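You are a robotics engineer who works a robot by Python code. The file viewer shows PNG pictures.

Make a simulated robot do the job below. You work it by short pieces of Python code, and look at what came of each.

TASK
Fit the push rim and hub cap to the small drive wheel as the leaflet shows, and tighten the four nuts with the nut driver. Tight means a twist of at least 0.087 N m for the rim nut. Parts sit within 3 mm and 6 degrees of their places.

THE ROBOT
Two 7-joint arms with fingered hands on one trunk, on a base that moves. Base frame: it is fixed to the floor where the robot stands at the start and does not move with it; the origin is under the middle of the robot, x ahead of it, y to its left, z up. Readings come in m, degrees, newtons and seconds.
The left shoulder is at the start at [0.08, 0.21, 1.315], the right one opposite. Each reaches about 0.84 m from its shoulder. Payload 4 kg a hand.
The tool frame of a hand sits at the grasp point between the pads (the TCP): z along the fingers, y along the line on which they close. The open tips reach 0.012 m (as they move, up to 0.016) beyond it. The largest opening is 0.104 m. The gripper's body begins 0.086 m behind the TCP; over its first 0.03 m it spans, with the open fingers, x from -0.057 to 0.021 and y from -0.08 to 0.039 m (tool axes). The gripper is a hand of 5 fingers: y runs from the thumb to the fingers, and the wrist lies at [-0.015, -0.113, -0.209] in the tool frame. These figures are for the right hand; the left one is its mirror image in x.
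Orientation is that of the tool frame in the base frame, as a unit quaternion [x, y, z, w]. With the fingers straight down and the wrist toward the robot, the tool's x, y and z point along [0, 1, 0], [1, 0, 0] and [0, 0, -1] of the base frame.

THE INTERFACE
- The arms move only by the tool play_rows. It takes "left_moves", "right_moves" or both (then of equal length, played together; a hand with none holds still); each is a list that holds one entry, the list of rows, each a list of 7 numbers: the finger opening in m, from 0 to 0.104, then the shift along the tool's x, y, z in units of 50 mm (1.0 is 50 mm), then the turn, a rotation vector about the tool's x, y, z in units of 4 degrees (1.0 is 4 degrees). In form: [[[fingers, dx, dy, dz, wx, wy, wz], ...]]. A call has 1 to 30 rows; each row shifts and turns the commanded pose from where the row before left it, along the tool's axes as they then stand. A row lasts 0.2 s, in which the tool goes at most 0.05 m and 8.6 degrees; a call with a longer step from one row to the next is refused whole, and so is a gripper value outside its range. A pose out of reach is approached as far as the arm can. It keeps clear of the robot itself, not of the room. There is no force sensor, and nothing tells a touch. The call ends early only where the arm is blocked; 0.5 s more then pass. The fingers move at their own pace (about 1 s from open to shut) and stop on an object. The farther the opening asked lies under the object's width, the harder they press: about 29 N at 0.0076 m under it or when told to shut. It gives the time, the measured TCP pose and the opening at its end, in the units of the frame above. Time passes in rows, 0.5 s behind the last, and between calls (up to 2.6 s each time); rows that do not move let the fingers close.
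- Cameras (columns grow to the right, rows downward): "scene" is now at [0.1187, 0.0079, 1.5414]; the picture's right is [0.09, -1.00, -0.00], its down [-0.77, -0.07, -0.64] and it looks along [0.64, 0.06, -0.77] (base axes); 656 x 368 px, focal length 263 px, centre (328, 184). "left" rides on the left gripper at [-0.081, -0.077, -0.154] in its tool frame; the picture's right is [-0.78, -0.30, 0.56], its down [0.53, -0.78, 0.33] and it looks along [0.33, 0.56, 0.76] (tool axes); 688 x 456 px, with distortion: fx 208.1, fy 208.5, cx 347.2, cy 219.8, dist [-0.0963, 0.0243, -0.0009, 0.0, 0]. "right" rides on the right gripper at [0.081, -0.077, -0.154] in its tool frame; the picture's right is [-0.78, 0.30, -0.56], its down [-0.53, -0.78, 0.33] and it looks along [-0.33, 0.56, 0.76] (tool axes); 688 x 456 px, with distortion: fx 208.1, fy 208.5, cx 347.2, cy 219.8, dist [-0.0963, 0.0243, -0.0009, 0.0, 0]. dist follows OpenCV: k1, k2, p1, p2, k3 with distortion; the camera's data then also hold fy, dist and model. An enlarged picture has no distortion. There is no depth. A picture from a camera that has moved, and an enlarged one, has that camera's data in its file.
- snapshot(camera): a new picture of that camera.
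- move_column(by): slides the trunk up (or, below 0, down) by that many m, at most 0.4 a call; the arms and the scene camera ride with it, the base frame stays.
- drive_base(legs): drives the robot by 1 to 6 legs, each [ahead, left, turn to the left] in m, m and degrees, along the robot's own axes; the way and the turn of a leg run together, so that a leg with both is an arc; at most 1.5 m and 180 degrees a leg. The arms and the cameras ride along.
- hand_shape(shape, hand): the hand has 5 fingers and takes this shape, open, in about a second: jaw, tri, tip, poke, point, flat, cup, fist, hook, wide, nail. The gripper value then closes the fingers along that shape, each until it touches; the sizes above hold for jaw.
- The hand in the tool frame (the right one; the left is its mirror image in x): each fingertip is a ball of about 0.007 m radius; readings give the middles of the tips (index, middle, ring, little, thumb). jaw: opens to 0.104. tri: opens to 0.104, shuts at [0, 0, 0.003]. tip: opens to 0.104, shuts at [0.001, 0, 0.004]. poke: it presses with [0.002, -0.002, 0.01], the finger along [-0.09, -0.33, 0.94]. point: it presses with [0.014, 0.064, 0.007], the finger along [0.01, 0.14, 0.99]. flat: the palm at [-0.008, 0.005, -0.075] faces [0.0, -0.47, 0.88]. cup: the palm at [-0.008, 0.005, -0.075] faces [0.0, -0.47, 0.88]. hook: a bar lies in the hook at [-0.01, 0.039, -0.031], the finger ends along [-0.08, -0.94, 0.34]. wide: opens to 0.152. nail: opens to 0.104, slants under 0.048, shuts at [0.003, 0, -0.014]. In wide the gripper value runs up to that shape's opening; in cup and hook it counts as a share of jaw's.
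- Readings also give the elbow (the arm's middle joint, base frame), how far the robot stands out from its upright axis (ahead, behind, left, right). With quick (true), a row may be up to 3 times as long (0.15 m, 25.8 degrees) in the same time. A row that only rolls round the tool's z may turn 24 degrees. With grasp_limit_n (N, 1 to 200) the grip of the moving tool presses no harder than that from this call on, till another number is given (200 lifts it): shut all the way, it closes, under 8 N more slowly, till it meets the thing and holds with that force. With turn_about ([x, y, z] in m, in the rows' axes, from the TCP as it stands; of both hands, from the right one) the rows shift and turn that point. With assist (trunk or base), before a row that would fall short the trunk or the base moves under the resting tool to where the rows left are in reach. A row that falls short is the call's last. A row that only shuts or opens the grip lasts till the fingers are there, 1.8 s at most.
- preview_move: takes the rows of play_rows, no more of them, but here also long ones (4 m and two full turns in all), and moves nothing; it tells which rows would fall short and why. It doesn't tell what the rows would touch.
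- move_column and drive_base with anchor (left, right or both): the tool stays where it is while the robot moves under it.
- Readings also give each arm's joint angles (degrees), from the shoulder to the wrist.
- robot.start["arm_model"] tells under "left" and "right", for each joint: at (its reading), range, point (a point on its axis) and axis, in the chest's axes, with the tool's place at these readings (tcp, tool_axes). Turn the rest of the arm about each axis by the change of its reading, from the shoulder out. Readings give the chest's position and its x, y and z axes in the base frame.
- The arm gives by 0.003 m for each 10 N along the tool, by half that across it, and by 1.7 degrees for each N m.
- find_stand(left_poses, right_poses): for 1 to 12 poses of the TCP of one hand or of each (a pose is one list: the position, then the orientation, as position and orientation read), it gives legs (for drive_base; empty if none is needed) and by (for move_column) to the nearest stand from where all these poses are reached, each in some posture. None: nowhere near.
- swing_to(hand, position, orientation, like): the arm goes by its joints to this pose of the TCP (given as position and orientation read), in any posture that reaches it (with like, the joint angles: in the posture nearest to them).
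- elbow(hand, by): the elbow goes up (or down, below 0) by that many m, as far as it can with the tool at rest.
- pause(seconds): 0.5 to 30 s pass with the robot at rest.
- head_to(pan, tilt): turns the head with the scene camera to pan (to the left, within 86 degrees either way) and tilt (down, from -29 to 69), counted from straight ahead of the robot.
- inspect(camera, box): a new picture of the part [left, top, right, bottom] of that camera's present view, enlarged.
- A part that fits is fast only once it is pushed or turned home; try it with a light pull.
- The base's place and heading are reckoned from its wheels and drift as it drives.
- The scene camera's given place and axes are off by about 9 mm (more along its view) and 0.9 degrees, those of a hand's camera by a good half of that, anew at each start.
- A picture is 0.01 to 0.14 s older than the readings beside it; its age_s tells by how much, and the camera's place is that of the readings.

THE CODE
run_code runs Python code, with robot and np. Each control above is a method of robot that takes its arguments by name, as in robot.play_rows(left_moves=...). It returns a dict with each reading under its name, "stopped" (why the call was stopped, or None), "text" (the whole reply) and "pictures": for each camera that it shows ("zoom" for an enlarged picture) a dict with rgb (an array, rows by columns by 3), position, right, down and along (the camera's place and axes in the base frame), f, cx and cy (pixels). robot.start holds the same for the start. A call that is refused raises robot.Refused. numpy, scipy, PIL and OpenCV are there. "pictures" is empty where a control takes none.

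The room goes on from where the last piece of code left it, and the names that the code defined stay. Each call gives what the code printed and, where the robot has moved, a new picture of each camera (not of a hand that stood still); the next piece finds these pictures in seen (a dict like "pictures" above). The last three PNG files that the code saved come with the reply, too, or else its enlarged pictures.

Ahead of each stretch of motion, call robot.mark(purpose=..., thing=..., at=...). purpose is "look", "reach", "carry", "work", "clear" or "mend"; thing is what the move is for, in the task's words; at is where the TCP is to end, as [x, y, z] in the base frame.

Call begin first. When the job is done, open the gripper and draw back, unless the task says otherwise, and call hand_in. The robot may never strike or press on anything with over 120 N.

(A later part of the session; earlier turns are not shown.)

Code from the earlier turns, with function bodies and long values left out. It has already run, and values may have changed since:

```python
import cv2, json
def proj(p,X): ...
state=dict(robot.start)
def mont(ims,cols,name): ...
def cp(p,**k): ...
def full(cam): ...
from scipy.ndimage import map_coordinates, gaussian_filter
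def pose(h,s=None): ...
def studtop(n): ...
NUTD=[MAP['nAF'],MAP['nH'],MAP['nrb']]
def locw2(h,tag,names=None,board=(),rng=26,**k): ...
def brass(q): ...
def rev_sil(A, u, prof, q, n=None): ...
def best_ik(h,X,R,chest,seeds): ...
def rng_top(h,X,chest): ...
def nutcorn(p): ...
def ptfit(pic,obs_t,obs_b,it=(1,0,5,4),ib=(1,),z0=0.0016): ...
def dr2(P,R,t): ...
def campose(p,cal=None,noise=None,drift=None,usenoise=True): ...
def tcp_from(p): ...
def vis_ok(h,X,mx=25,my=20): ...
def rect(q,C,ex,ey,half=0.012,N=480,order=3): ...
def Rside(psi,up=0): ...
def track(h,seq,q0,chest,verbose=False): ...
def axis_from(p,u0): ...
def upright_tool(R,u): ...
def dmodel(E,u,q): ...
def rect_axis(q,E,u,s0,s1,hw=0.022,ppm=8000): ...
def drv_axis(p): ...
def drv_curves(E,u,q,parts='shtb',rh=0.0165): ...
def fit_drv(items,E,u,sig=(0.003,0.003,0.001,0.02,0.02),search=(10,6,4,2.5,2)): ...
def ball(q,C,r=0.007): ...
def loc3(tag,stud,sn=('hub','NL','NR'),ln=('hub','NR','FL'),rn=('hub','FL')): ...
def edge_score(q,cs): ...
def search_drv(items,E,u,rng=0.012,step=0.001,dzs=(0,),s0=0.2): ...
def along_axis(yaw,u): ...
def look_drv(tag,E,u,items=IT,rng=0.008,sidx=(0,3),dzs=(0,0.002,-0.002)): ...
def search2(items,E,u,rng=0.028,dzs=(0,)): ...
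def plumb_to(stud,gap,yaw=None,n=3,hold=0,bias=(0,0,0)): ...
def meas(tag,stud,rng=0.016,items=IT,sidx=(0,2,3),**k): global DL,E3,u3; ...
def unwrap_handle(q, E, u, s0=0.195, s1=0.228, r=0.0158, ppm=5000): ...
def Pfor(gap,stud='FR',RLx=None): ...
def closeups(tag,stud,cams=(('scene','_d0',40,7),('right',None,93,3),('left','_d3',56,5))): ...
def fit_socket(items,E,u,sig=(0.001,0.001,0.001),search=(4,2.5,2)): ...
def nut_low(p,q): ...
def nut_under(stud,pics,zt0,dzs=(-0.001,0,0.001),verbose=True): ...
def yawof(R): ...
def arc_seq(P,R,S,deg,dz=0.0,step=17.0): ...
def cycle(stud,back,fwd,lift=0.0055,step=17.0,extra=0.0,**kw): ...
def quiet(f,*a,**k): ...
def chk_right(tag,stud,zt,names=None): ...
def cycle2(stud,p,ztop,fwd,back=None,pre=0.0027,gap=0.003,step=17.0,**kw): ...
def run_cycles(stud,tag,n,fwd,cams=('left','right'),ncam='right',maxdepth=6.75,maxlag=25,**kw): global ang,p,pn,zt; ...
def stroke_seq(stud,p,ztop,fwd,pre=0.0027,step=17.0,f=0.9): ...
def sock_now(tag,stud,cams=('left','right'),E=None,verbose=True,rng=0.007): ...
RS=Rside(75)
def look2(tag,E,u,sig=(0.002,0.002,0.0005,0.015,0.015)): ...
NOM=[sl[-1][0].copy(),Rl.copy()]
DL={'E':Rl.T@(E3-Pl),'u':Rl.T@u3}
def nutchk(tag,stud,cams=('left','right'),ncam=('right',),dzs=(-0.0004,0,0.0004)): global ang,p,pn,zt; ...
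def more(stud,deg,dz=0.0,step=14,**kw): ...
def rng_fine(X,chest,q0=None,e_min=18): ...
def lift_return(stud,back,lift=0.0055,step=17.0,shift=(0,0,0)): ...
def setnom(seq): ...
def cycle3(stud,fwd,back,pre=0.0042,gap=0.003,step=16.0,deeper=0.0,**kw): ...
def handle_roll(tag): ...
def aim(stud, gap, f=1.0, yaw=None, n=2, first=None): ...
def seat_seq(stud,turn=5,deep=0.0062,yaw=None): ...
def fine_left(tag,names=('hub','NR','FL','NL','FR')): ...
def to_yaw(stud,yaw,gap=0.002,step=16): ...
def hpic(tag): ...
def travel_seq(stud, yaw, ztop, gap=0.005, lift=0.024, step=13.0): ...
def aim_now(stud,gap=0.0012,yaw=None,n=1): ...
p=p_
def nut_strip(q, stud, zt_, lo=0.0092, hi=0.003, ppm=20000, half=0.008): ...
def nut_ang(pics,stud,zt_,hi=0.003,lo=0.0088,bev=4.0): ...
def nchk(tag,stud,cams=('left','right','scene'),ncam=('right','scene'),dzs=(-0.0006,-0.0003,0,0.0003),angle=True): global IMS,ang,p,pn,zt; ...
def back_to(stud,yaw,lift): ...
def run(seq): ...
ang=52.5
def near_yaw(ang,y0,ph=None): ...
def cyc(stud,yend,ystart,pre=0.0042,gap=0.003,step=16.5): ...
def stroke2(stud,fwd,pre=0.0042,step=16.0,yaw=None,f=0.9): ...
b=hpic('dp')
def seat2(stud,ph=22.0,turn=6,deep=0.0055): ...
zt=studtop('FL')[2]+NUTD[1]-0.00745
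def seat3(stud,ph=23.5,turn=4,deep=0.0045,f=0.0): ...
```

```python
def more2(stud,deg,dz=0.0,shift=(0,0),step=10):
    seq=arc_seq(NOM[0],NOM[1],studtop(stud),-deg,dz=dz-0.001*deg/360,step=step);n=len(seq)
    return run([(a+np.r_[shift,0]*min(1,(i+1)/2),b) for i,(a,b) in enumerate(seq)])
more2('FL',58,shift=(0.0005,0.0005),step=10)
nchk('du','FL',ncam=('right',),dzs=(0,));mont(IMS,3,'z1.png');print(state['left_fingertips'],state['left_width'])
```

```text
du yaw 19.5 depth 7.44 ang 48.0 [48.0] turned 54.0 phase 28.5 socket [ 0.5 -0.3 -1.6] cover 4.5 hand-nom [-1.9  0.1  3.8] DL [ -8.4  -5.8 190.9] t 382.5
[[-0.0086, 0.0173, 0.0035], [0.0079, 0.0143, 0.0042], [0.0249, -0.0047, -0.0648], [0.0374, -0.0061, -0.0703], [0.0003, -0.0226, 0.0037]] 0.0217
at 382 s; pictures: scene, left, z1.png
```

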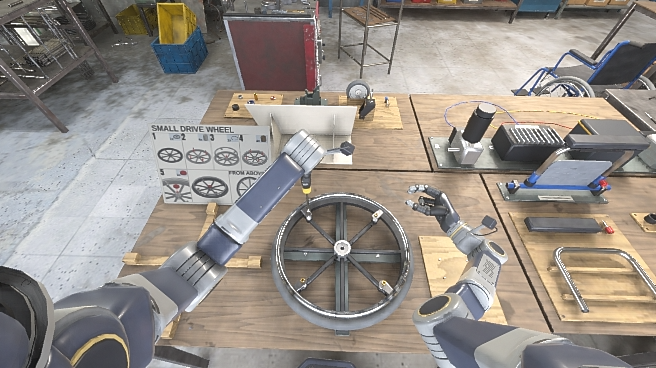

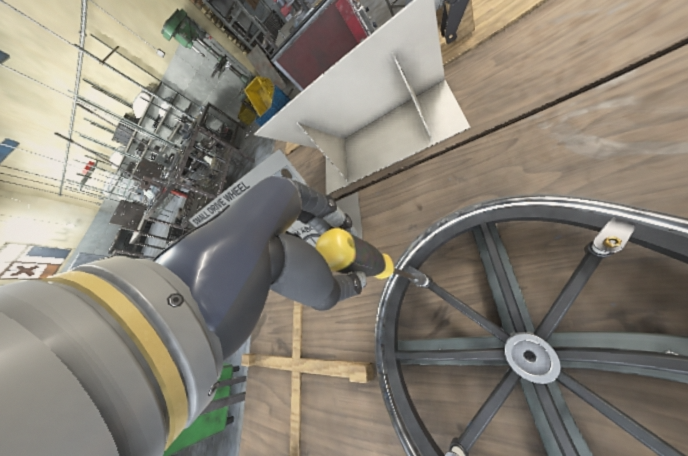

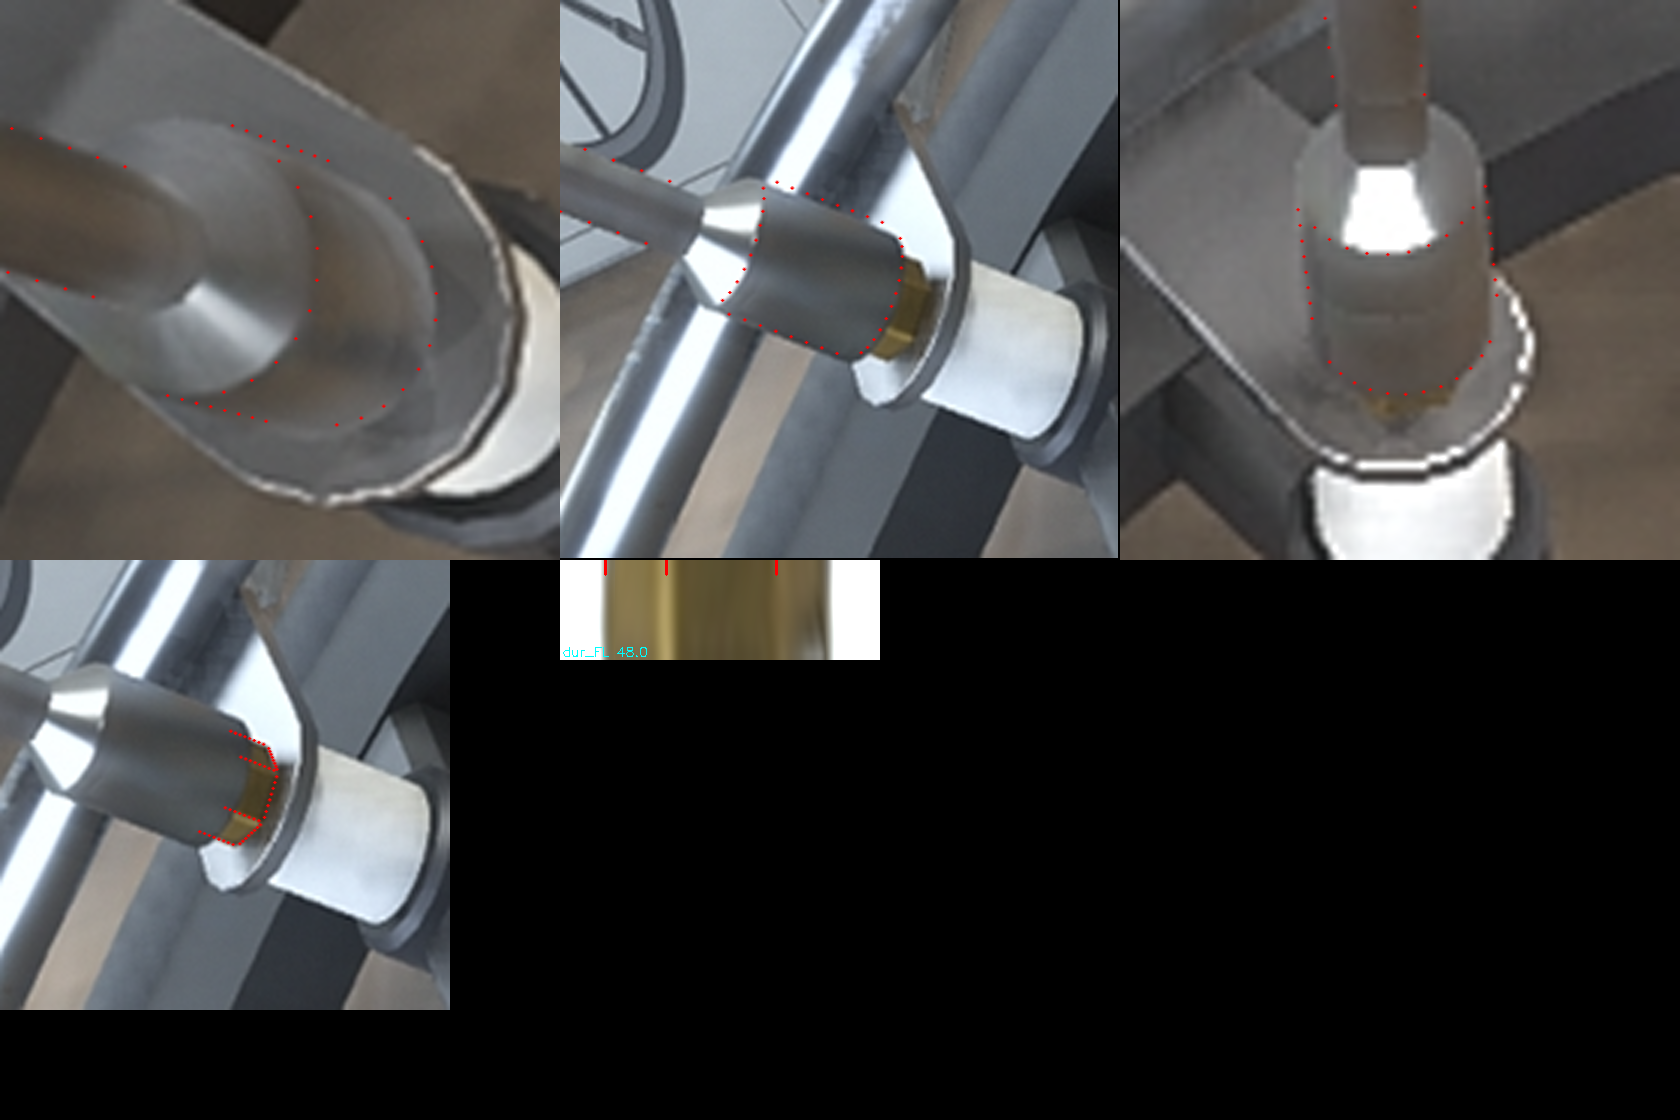

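```python
more2('FL',122,dz=-0.001,step=14)
nchk('dv','FL',ncam=('right',),dzs=(0,));b5=hpic('dv');mont(IMS,3,'z1.png');mont([b,b5],2,'z2.png');print(state['left_fingertips'],state['left_width'],state['left_joint angles'])
def rawerr():
    P_,R_=tcp_from(full('left'));return round(yawof(R_)-yawof(NOM[1]),3)
print(rawerr())
```

```text
dv yaw -102.4 depth 7.35 ang 54.5 [54.5] turned 53.5 phase 36.9 socket [-0.3 -0.1 -1.8] cover 4.8 hand-nom [-2.5  2.4  5.7] DL [ -5.3  -5.9 191.8] t 384.9
[[-0.0086, 0.0173, 0.0035], [0.0079, 0.0143, 0.0042], [0.0249, -0.0047, -0.0648], [0.0374, -0.0061, -0.0703], [-0.0031, -0.0226, 0.0028]] 0.0223 [15.5, 61.9, -47.2, 38.9, 78.7, -89.3, -91.4]
0.142
at 385 s; pictures: scene, left, z1.png, z2.png
```

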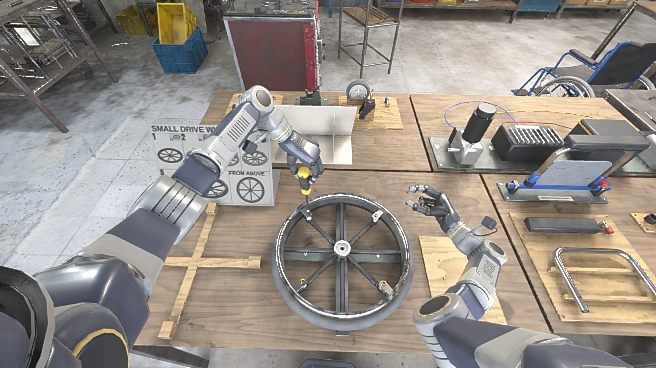

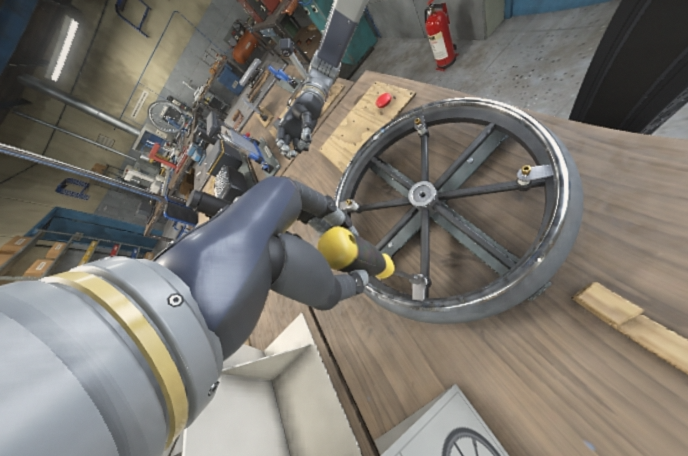

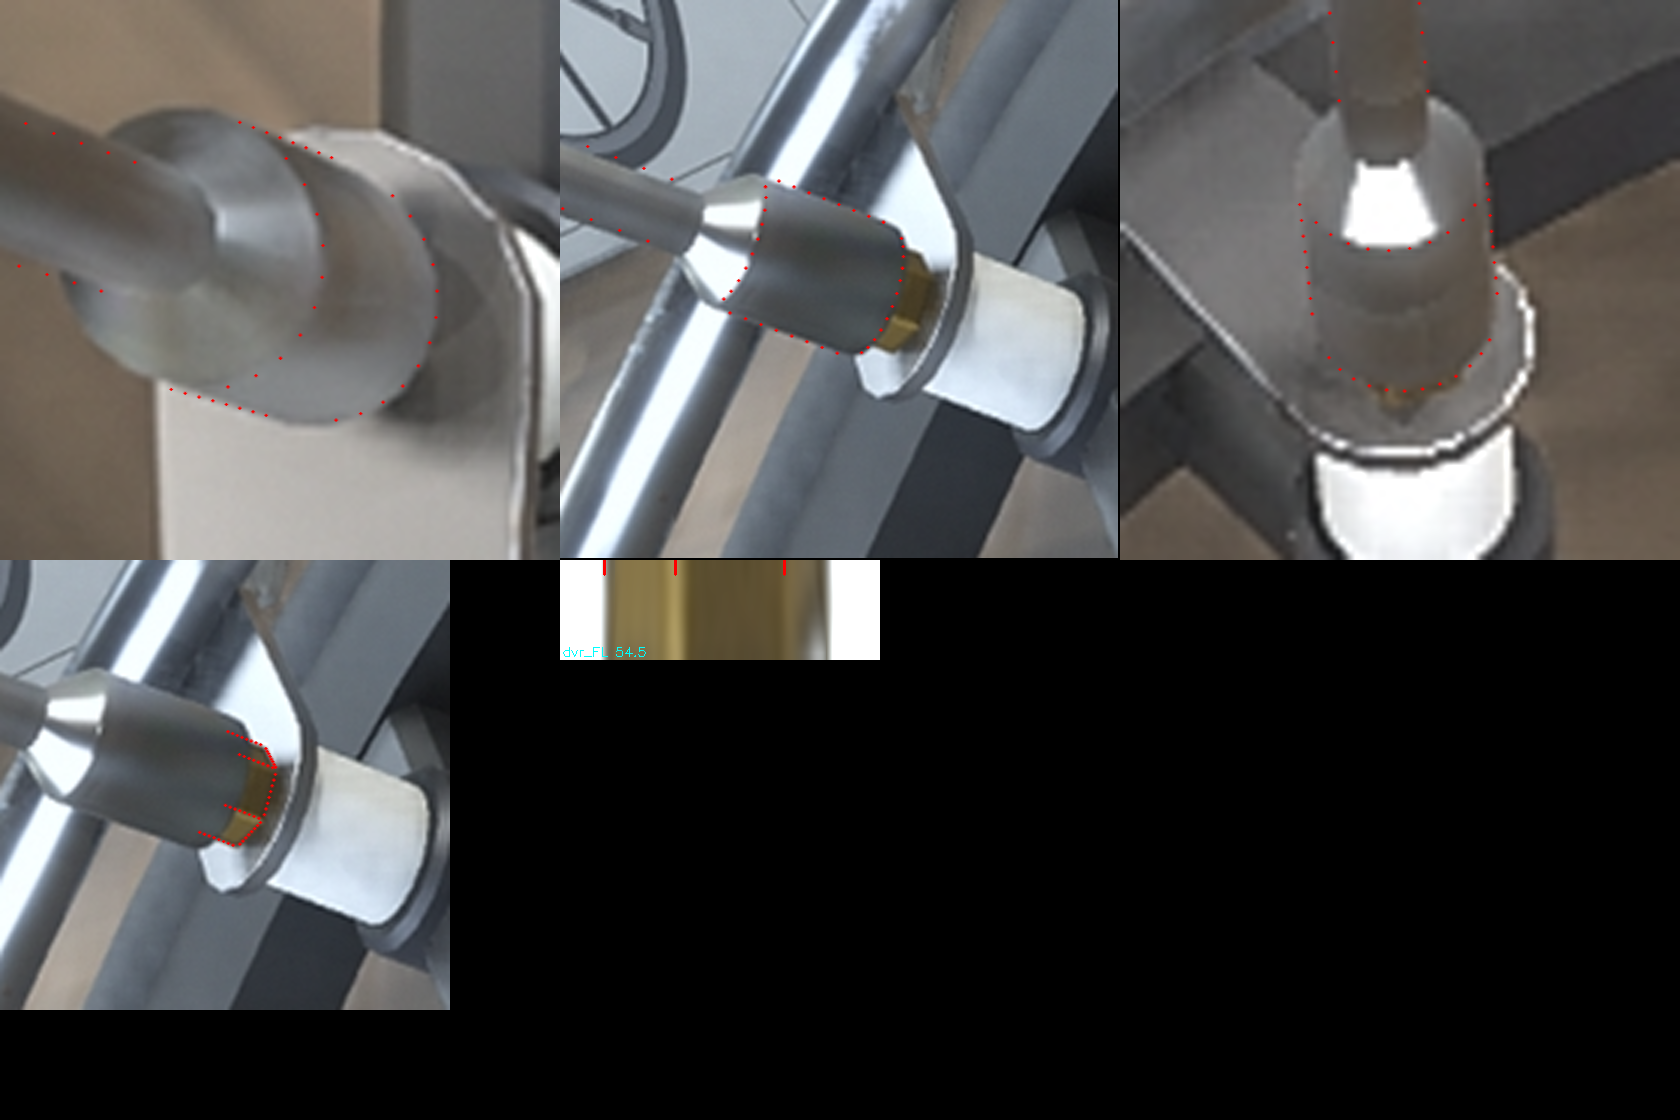

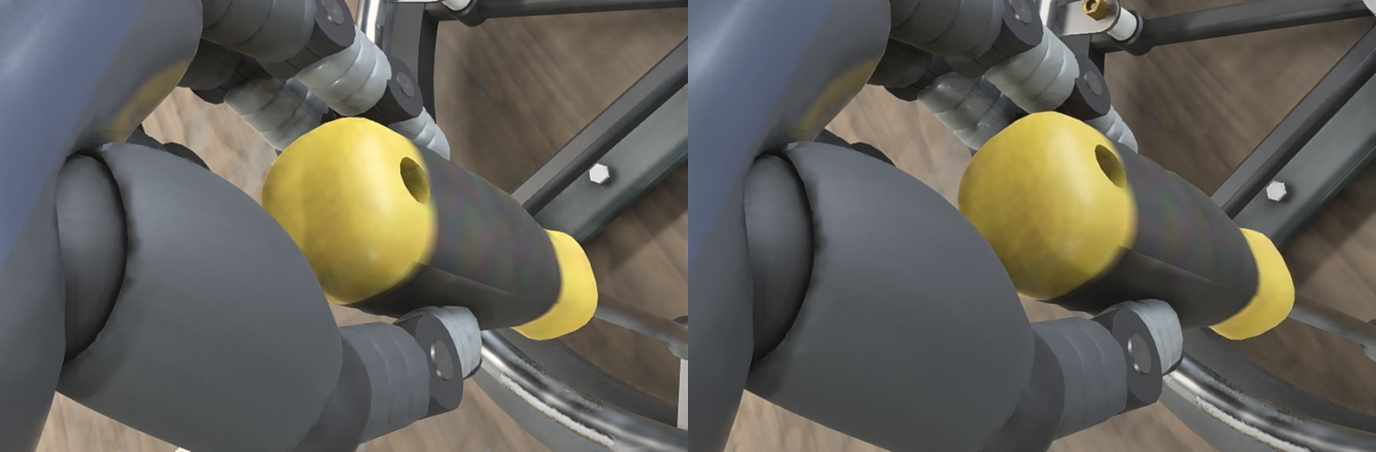

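```python
def unwind_back(stud,un,yaw,lift):
    S=studtop(stud);st=(NOM[0].copy(),NOM[1].copy());y0=yawof(pose('left')[1])
    seq=arc_seq(NOM[0],NOM[1],S,un,step=max(un/1.5,1) if un<16 else 12);seq.append(seq[-1]);setnom(seq)
    seq+=lift_return(stud,yaw-y0-un,lift,17);NOM[0],NOM[1]=st;return run(seq)
zt=studtop('FL')[2]+NUTD[1]-0.0075
unwind_back('FL',11,31.0,0.0048+0.002+0.003)
nchk('dw','FL',ncam=('right','scene'),dzs=(0,));mont(IMS,3,'z1.png');print(state['left_fingertips'],state['left_width'],rawerr())
```

```text
dw yaw 30.8 depth 7.45 ang 54.0 [54.0, 53.0] turned 0.5 phase 23.2 socket [-0.8 -0.6  6.9] cover -4.0 hand-nom [-1.2 -0.7  4.8] DL [ -6.9  -9.2 191.8] t 388.4
[[-0.0086, 0.0173, 0.0035], [0.009, 0.0143, 0.0039], [0.0249, -0.0047, -0.0648], [0.0374, -0.0061, -0.0703], [0.001, -0.0227, 0.0017]] 0.0226 -0.065
at 388 s; pictures: scene, left, z1.png
```

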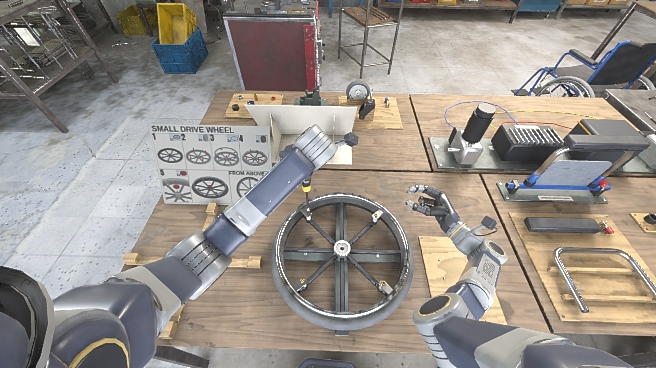

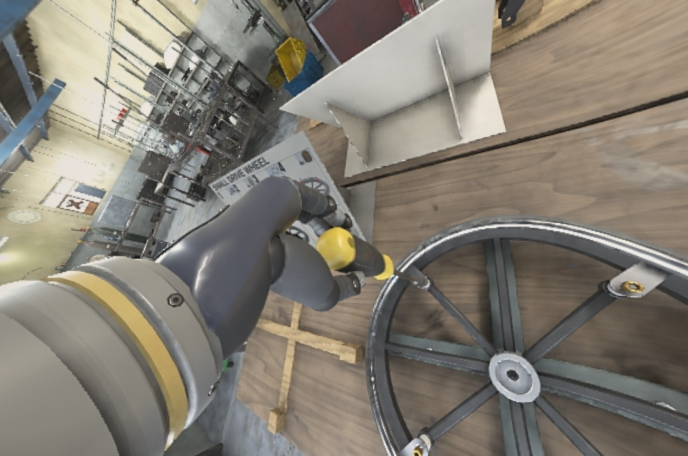

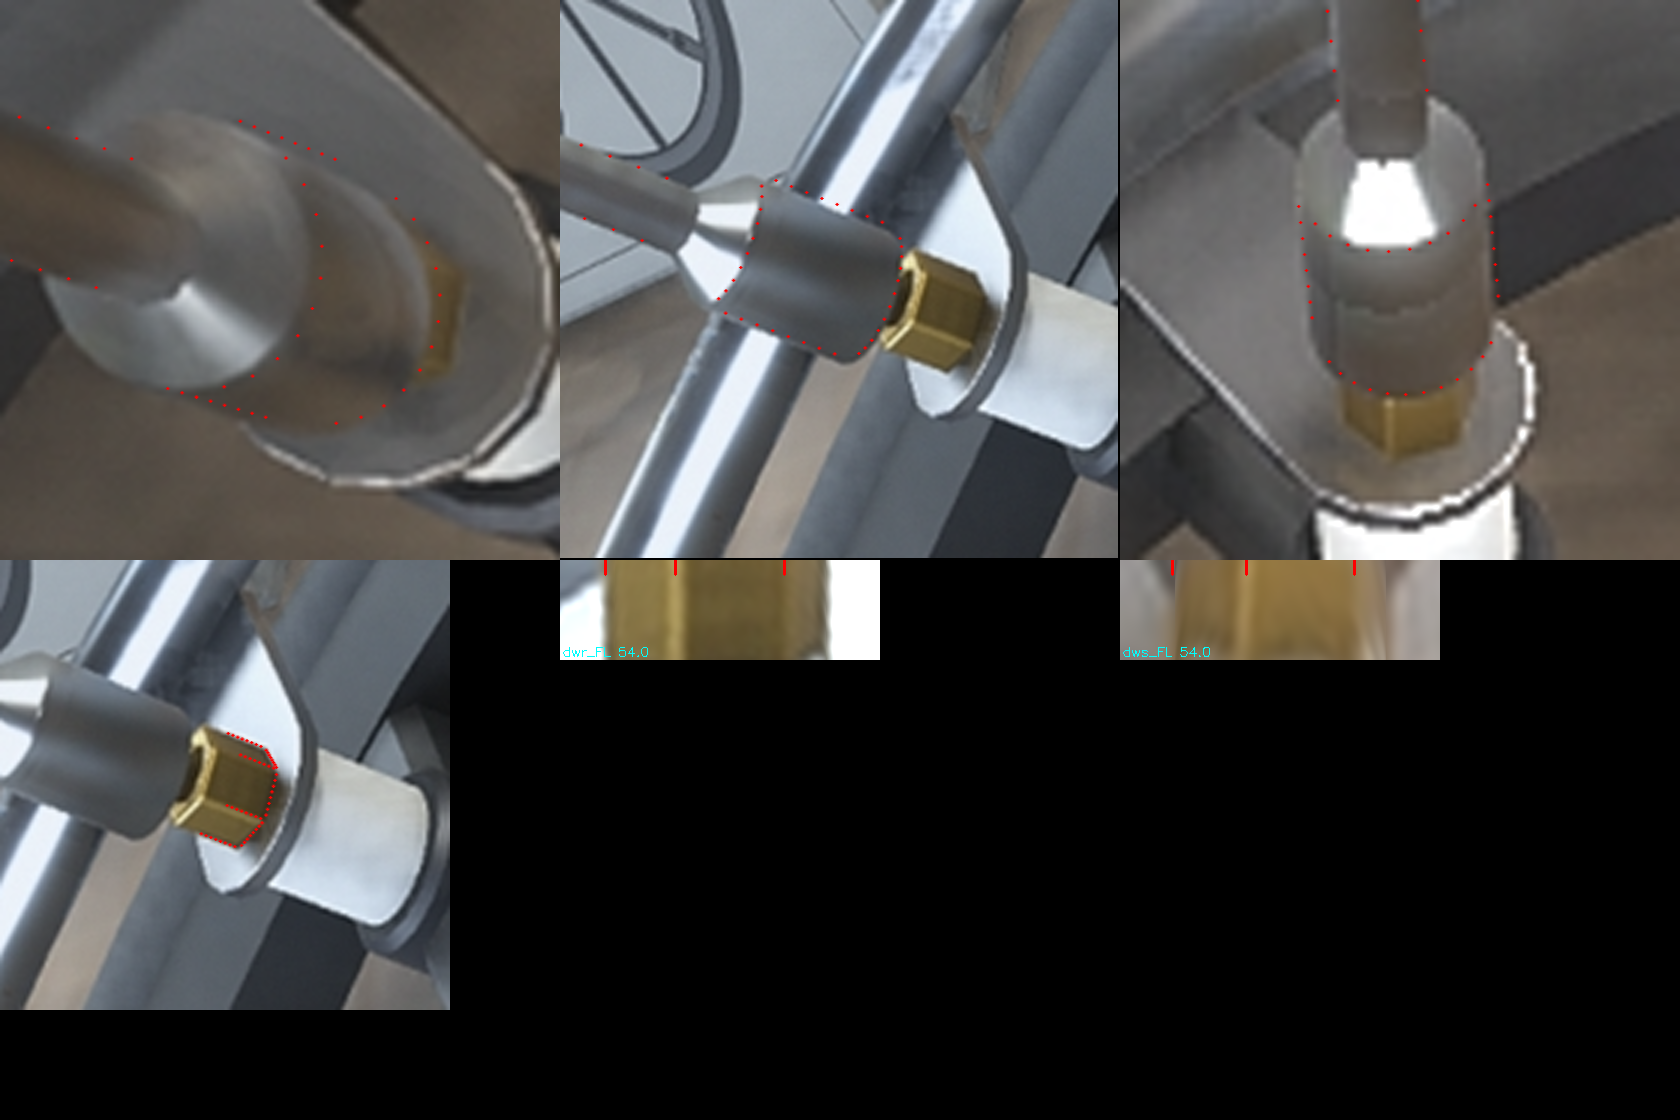

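```python
for cams in (('right','scene'),('left','right'),('left','right','scene')):
    p_,ims=sock_now('dw','FL',cams)
ims=locw2('left','dw',['FL','hub','FR'],rng=30,sp=0.002,sr=0.2);ims+=locw2('right','dw',['FL','hub'],rng=14,sp=0.0012,sr=0.1);ims+=locw2('scene','dw',['FL','hub']);mont(ims,4,'z1.png')
```

```text
socket [-0.83 -0.79  6.8 ] pred [-0.8 -0.6  6.9] sd [0.13 0.18 0.21] hand-nom [-1.2 -0.7  4.8]
socket [-0.87  0.34  6.42] pred [-0.9 -0.6  6.7] sd [0.08 0.19 0.24] hand-nom [-1.2 -0.6  4.6]
socket [-0.92 -0.47  6.85] pred [-0.9 -0.6  6.7] sd [0.09 0.15 0.2 ] hand-nom [-1.3 -0.6  4.7]
edgefit n 277 / 386 mad px 0.33
stop ('left', 388.4) corr mm [-3.09 -0.23 -1.64] deg [-0.066 -0.239 -0.063] sd [0.59 0.58 0.14] [('dwl_FL', [-4.0, -6.0], 8.5), ('dwl_hub', [-4.0, -5.0], 13.3), ('dwl_FR', [-6.0, -10.0], 9.7)]
edgefit n 193 / 236 mad px 0.25
stop ('right', 388.4) corr mm [-0.23  0.1   0.41] deg [-0.014 -0.008 -0.022] sd [0.48 0.48 0.66] [('dwr_FL', [1.0, 1.0], 11.0), ('dwr_hub', [2.0, -1.0], 13.0)]
edgefit n 166 / 236 mad px 0.28
stop ('scene', 388.4) corr mm [-0.31 -0.26 -0.01] deg [-0.005  0.013 -0.006] sd [0.61 0.58 0.75] [('dws_FL', [-1.0, -1.0], 9.3), ('dws_hub', [-1.0, 0.0], 14.0)]
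at 388 s; pictures: z1.png
```

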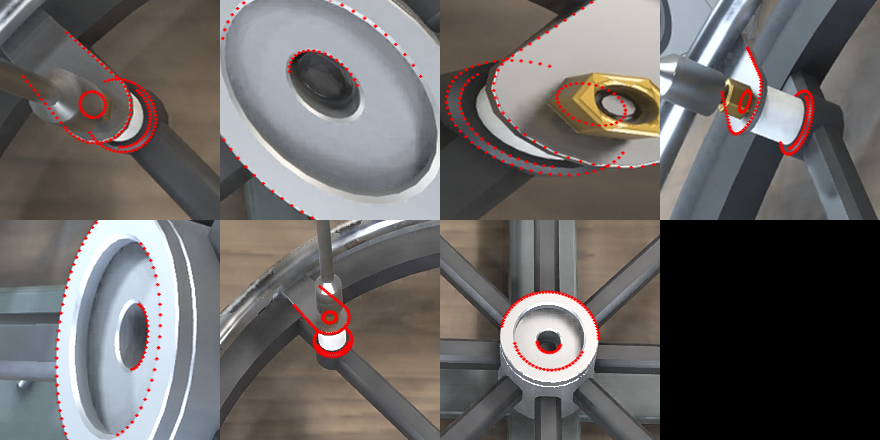

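```python
def seat4(stud,ph=22.5,turn=8,deep=0.005,f=0.0):
    y=near_yaw(ang,yawof(pose('left')[1]),ph);S=studtop(stud);Pn,R2=aim(stud,0.0006,f=f,yaw=y);off=np.linalg.norm((S-p)[:2]);up=np.array([0,0,max(p[2]-zt-0.001,0)])
    rows=[(Pn+0.7*up,R2),(Pn+0.3*up,R2),(Pn,R2)] if off>0.003 else [(Pn+0.5*up,R2),(Pn,R2)]
    rows+=[(Pn-[0,0,0.0022],R2)]
    return rows+arc_seq(rows[-1][0],R2,S,-turn,dz=-(deep-0.0016),step=3)
p=studtop('FL')+np.array([-0.0005,-0.0006,0.0068]);zt=studtop('FL')[2]+NUTD[1]-0.0075
run(seat4('FL'))
nchk('dx','FL',cams=('right','scene'),ncam=('right',),dzs=(0,));mont(IMS,3,'z1.png');print(state['left_fingertips'],state['left_width'],rawerr())
```

```text
dx yaw 23.8 depth 7.68 ang 53.5 [53.5] turned 0.5 phase 29.7 socket [-0.8 -0.8  4.1] cover -1.5 hand-nom [-0.4  0.8 11.3] DL [ -8.8 -12.6 192.1] t 390.1
[[-0.0086, 0.0173, 0.0035], [0.0087, 0.0148, 0.0043], [0.0249, -0.0047, -0.0648], [0.0374, -0.0061, -0.0703], [-0.0012, -0.0217, 0.0024]] 0.0226 0.185
at 390 s; pictures: scene, left, z1.png
```

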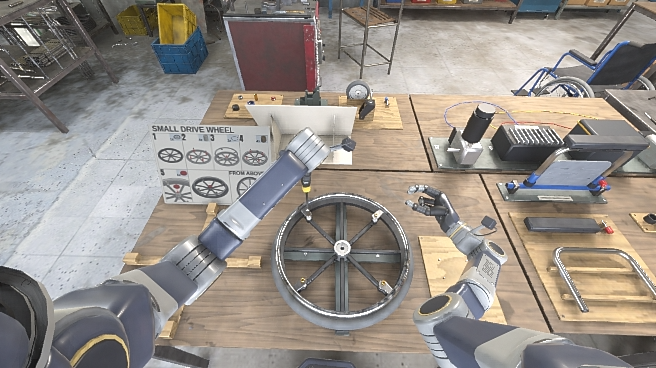

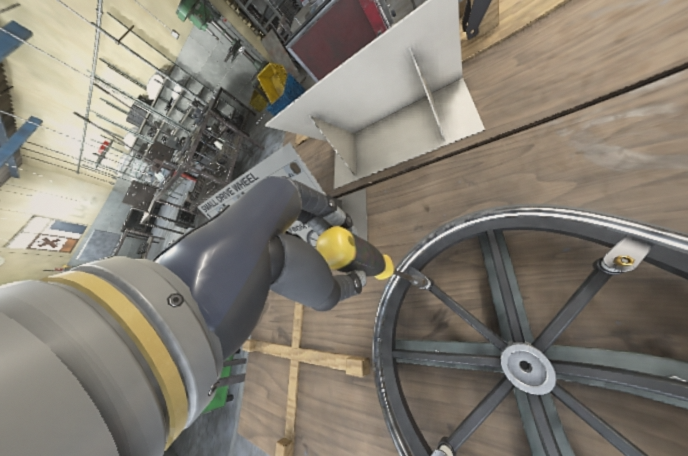

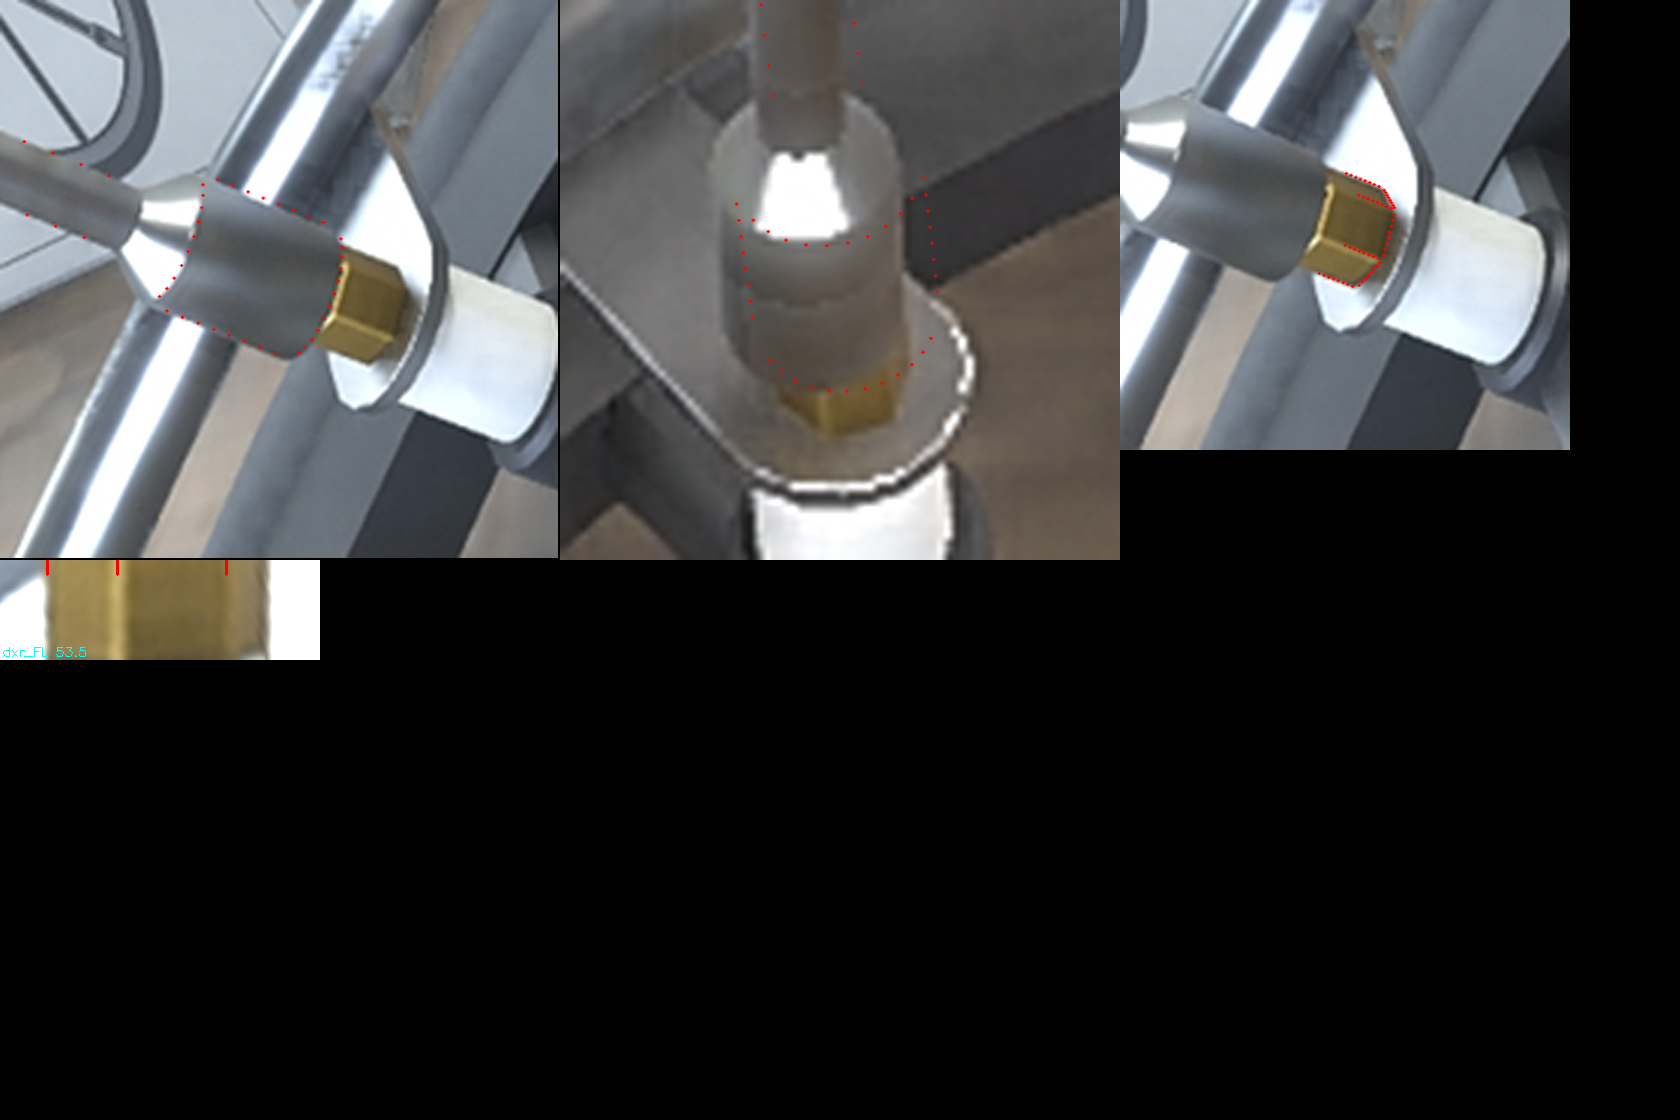

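```python
def lateral(k,stud,zt_,zs):
    # sideways place of the socket against the nut in one picture (m, along the picture's level axis)
    q=cp(k);S=studtop(stud);v=q['position']-np.r_[S[:2],zt_];f=np.arctan2(v[1],v[0]);t=np.array([-np.sin(f),np.cos(f),0]);xs=np.arange(-0.016,0.016,5e-5)
    def prof(z0,z1):
        X=np.r_[S[:2],0]+xs[None,:,None]*t+np.linspace(z0,z1,24)[:,None,None]*np.array([0,0,1.]);uv=proj(q,X)
        return np.stack([map_coordinates(q['rgb'][:,:,c].astype(float),[uv[...,1],uv[...,0]],order=3,mode='nearest') for c in range(3)],-1)
    a=prof(zs+0.0012,zs+0.0105);pix=np.linalg.norm(v)/q['f'];sg=0.6*pix/5e-5
    g=np.linalg.norm(np.stack([gaussian_filter(np.sqrt(a[...,c].clip(1)),(1,sg),order=(0,1)) for c in range(3)],-1),axis=2);g=np.minimum(g,np.percentile(g,96)).mean(0)
    cs=np.arange(-0.005,0.005,2.5e-5);sc=np.sqrt(np.interp(cs-RS,xs,g)*np.interp(cs+RS,xs,g));c=cs[sc.argmax()]
    b=prof(zt_-0.0098,zt_-0.0062);Y=((b[...,0]+b[...,1]-2*b[...,2])/(b[...,0]+b[...,1]+b[...,2]+30)).mean(0);yy=Y/np.median(Y[abs(xs)<0.003]);i0=len(xs)//2
    l=i0-np.argmax(yy[i0::-1]<0.55);r_=i0+np.argmax(yy[i0:]<0.55);cn=(xs[l]+xs[r_])/2;w=(xs[r_]-xs[l])/2
    im=np.clip(np.concatenate([cv2.resize(a[::-1],(640,150)),cv2.resize(b[::-1],(640,70))])*1.3,0,255).astype(np.uint8).copy()
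    for x,y0,y1 in ((c-RS,0,25),(c+RS,0,25),(xs[l],195,220),(xs[r_],195,220)):
        u=int((x-xs[0])/5e-5);cv2.line(im,(u,y0),(u,y1),(255,0,0),1)
    return t,c,cn,w,im
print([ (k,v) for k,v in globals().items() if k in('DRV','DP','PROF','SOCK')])
cs_=drv_curves(np.zeros(3),np.array([0,0,1.]),dict(cp('dxr_FL'),position=np.array([0,-0.5,0.1])),'sb');print([np.round(c[0][[0,-1]],4) for c in cs_])
```

```text
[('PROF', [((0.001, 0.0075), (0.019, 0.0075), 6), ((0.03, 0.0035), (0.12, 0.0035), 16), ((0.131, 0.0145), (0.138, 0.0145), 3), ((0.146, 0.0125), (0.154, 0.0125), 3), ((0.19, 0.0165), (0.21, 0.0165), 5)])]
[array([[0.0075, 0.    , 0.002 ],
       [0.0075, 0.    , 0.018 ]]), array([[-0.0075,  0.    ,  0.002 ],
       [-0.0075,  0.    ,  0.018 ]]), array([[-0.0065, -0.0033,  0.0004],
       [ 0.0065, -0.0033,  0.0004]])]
at 390 s; pictures: none, as the robot has not moved
```

```python
RS=0.0075
def direct(tag,stud,zt_,zs,cams=('right','scene')):
    T=[];d=[];ims=[];txt=[]
    for c in cams:
        t,cs,cn,w,im=lateral(f'{tag}{c[0]}_{stud}',stud,zt_,zs);ok=0.0046<w<0.0063 and abs(cn)<0.0007
        T.append(t[:2]);d.append(cs-(cn if ok else 0));ims.append(im);txt.append((round(cs*1000,2),round(cn*1000,2),round(w*1000,1)))
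    return np.linalg.lstsq(np.array(T),np.array(d),rcond=None)[0],txt,ims
O=[];S=studtop('FL')
for tg,dep,zs in (('dh',3.4,8.8),('di',3.4,7.3),('dj',3.8,7.2),('dl',4.4,0.9),('dp',7.4,-0.6),('dq',7.5,5.5),('ds',7.5,5.6),('dt',7.5,3.5),('du',7.5,-1.6),('dv',7.5,-1.8),('dw',7.5,6.8),('dx',7.5,3.8)):
    o,txt,ims=direct(tg,'FL',S[2]+NUTD[1]-dep/1000,S[2]+zs/1000);print(tg,(o*1000).round(2),[tuple(map(float,x)) for x in txt])
    if tg in('dt','du','dw','dx','di'):O+=ims
mont(O,2,'z1.png')
```

```text
dh [-0.36  0.38] [(-0.55, -0.1, 5.4), (-0.4, 0.05, 5.8)]
di [-0.57  0.65] [(-0.7, 0.03, 5.2), (-0.5, 0.25, 6.0)]
dj [ 0.35 -0.51] [(0.2, -0.27, 5.3), (0.4, -0.17, 5.8)]
dl [ 0.19 -0.06] [(-0.05, -0.25, 5.3), (0.1, 1.23, 5.9)]
dp [0.09 0.12] [(-0.15, -0.2, 5.4), (-0.1, 1.15, 5.6)]
dq [ 0.09 -1.23] [(0.25, -0.17, 5.3), (1.0, -0.22, 5.6)]
ds [0.66 0.11] [(0.5, -0.1, 5.4), (-0.0, -0.02, 5.4)]
dt [-0.77 -0.52] [(-0.7, -0.1, 5.4), (0.35, -0.05, 6.3)]
du [ 0.14 -0.07] [(-0.05, -0.2, 5.5), (0.1, 1.43, 5.7)]
dv [0.15 0.08] [(-0.15, -0.27, 5.4), (-0.05, 1.18, 5.8)]
dw [-1.32 -0.64] [(-1.4, -0.3, 5.3), (0.2, -0.15, 5.7)]
dx [-0.22  1.69] [(-0.95, -0.27, 5.2), (-1.7, -0.55, 6.5)]
at 390 s; pictures: z1.png
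```

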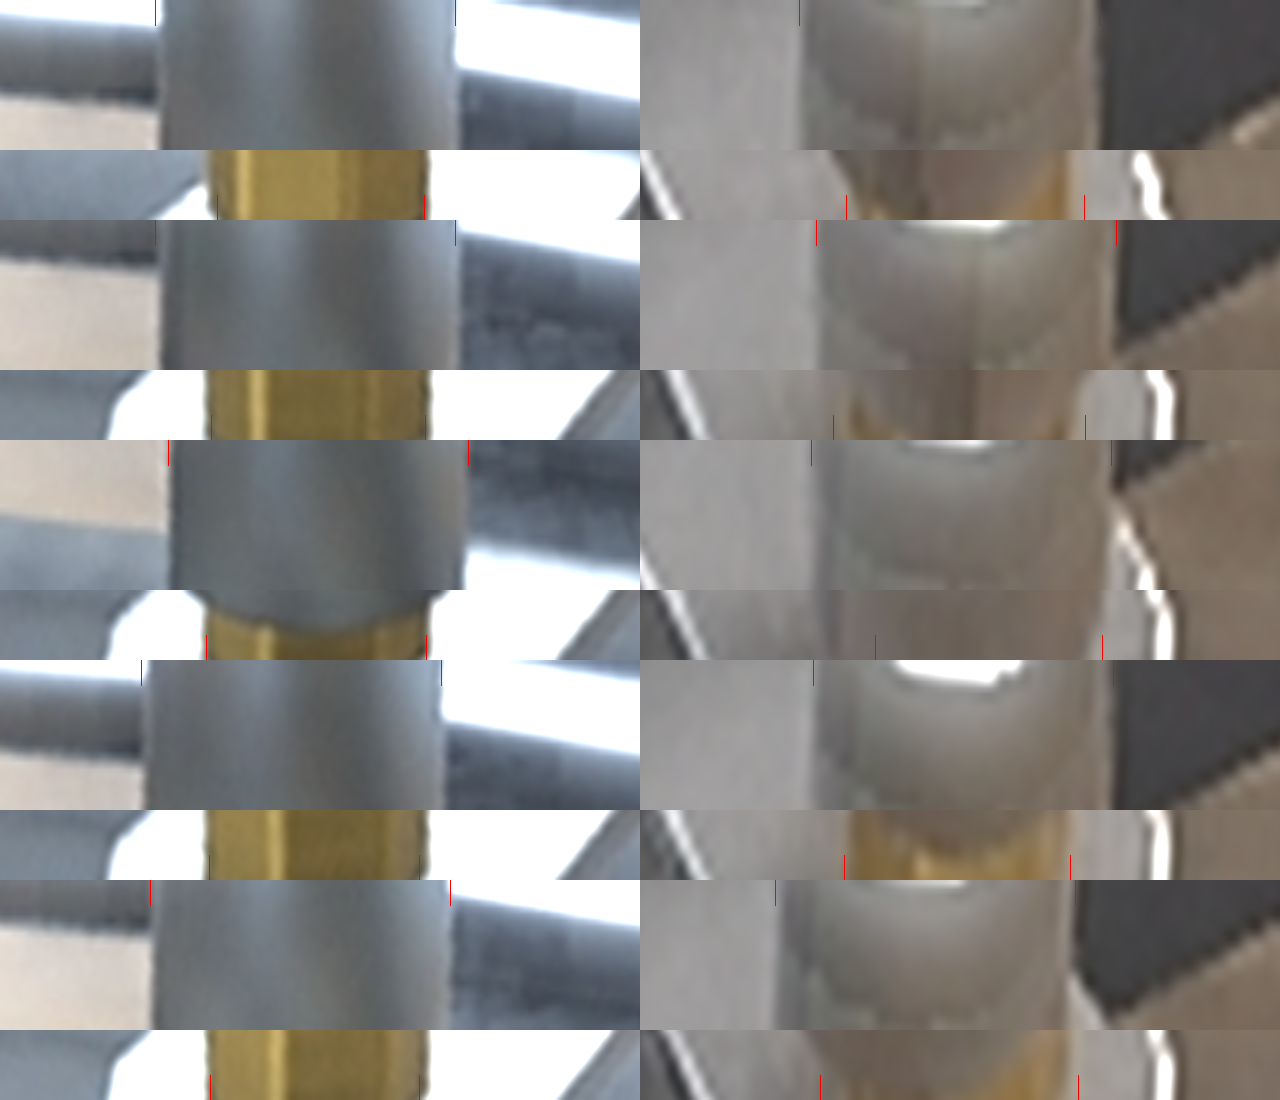

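```python
BIAS={'FL':np.array([0.00015,0.0])}
def direct(tag,stud,zt_,zs,cams=('right','scene')):
    T=[];d=[];ims=[];txt=[]
    for c in cams:
        t,cs,cn,w,im=lateral(f'{tag}{c[0]}_{stud}',stud,zt_,zs);ok=0.0046<w<0.0060 and abs(cn)<0.0006 and c=='right'
        T.append(t[:2]);d.append(cs-(cn if ok else 0));ims.append(im);txt.append((round(float(cs)*1000,2),round(float(cn)*1000,2),round(float(w)*1000,1)))
    return np.linalg.lstsq(np.array(T),np.array(d),rcond=None)[0]-BIAS.get(stud,0),txt,ims
def dchk(tag,stud,fixz=None,**k):
    global p,zt,IMS
    nchk(tag,stud,**k)
    if fixz:zt=studtop(stud)[2]+NUTD[1]-fixz
    o,txt,ims=direct(tag,stud,zt,p[2]);print('  direct',(o*1000).round(2),txt);IMS=IMS+ims
    if np.abs(o).max()<0.0045:p=np.r_[studtop(stud)[:2]+o,p[2]]
robot.mark(purpose='mend',thing='nut driver socket onto the far left rim nut',at=[0.862,0.232,1.125])
P_,R_=NOM[0].copy(),NOM[1].copy();run([(P_+[0,0,0.004],R_)]+arc_seq(P_+[0,0,0.0064],R_,S,4.5,step=6))
DL['E']=np.array([-0.0069,-0.0092,0.1918])
dchk('dy','FL',fixz=0.0075,ncam=('right','scene'),dzs=(0,));mont(IMS,3,'z1.png')
```

```text
dy yaw 28.3 depth 7.75 ang 53.5 [53.5, 46.5] turned 0.0 phase 25.2 socket [-2.4  1.2  5.1] cover -2.6 hand-nom [-1.7 -0.9  4.9] DL [ -5.3  -9.4 191.5] t 391.0
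  direct [-2.82  1.48] [(-3.25, -0.27, 5.2), (-2.0, -0.75, 6.7)]
at 391 s; pictures: scene, left, z1.png
```

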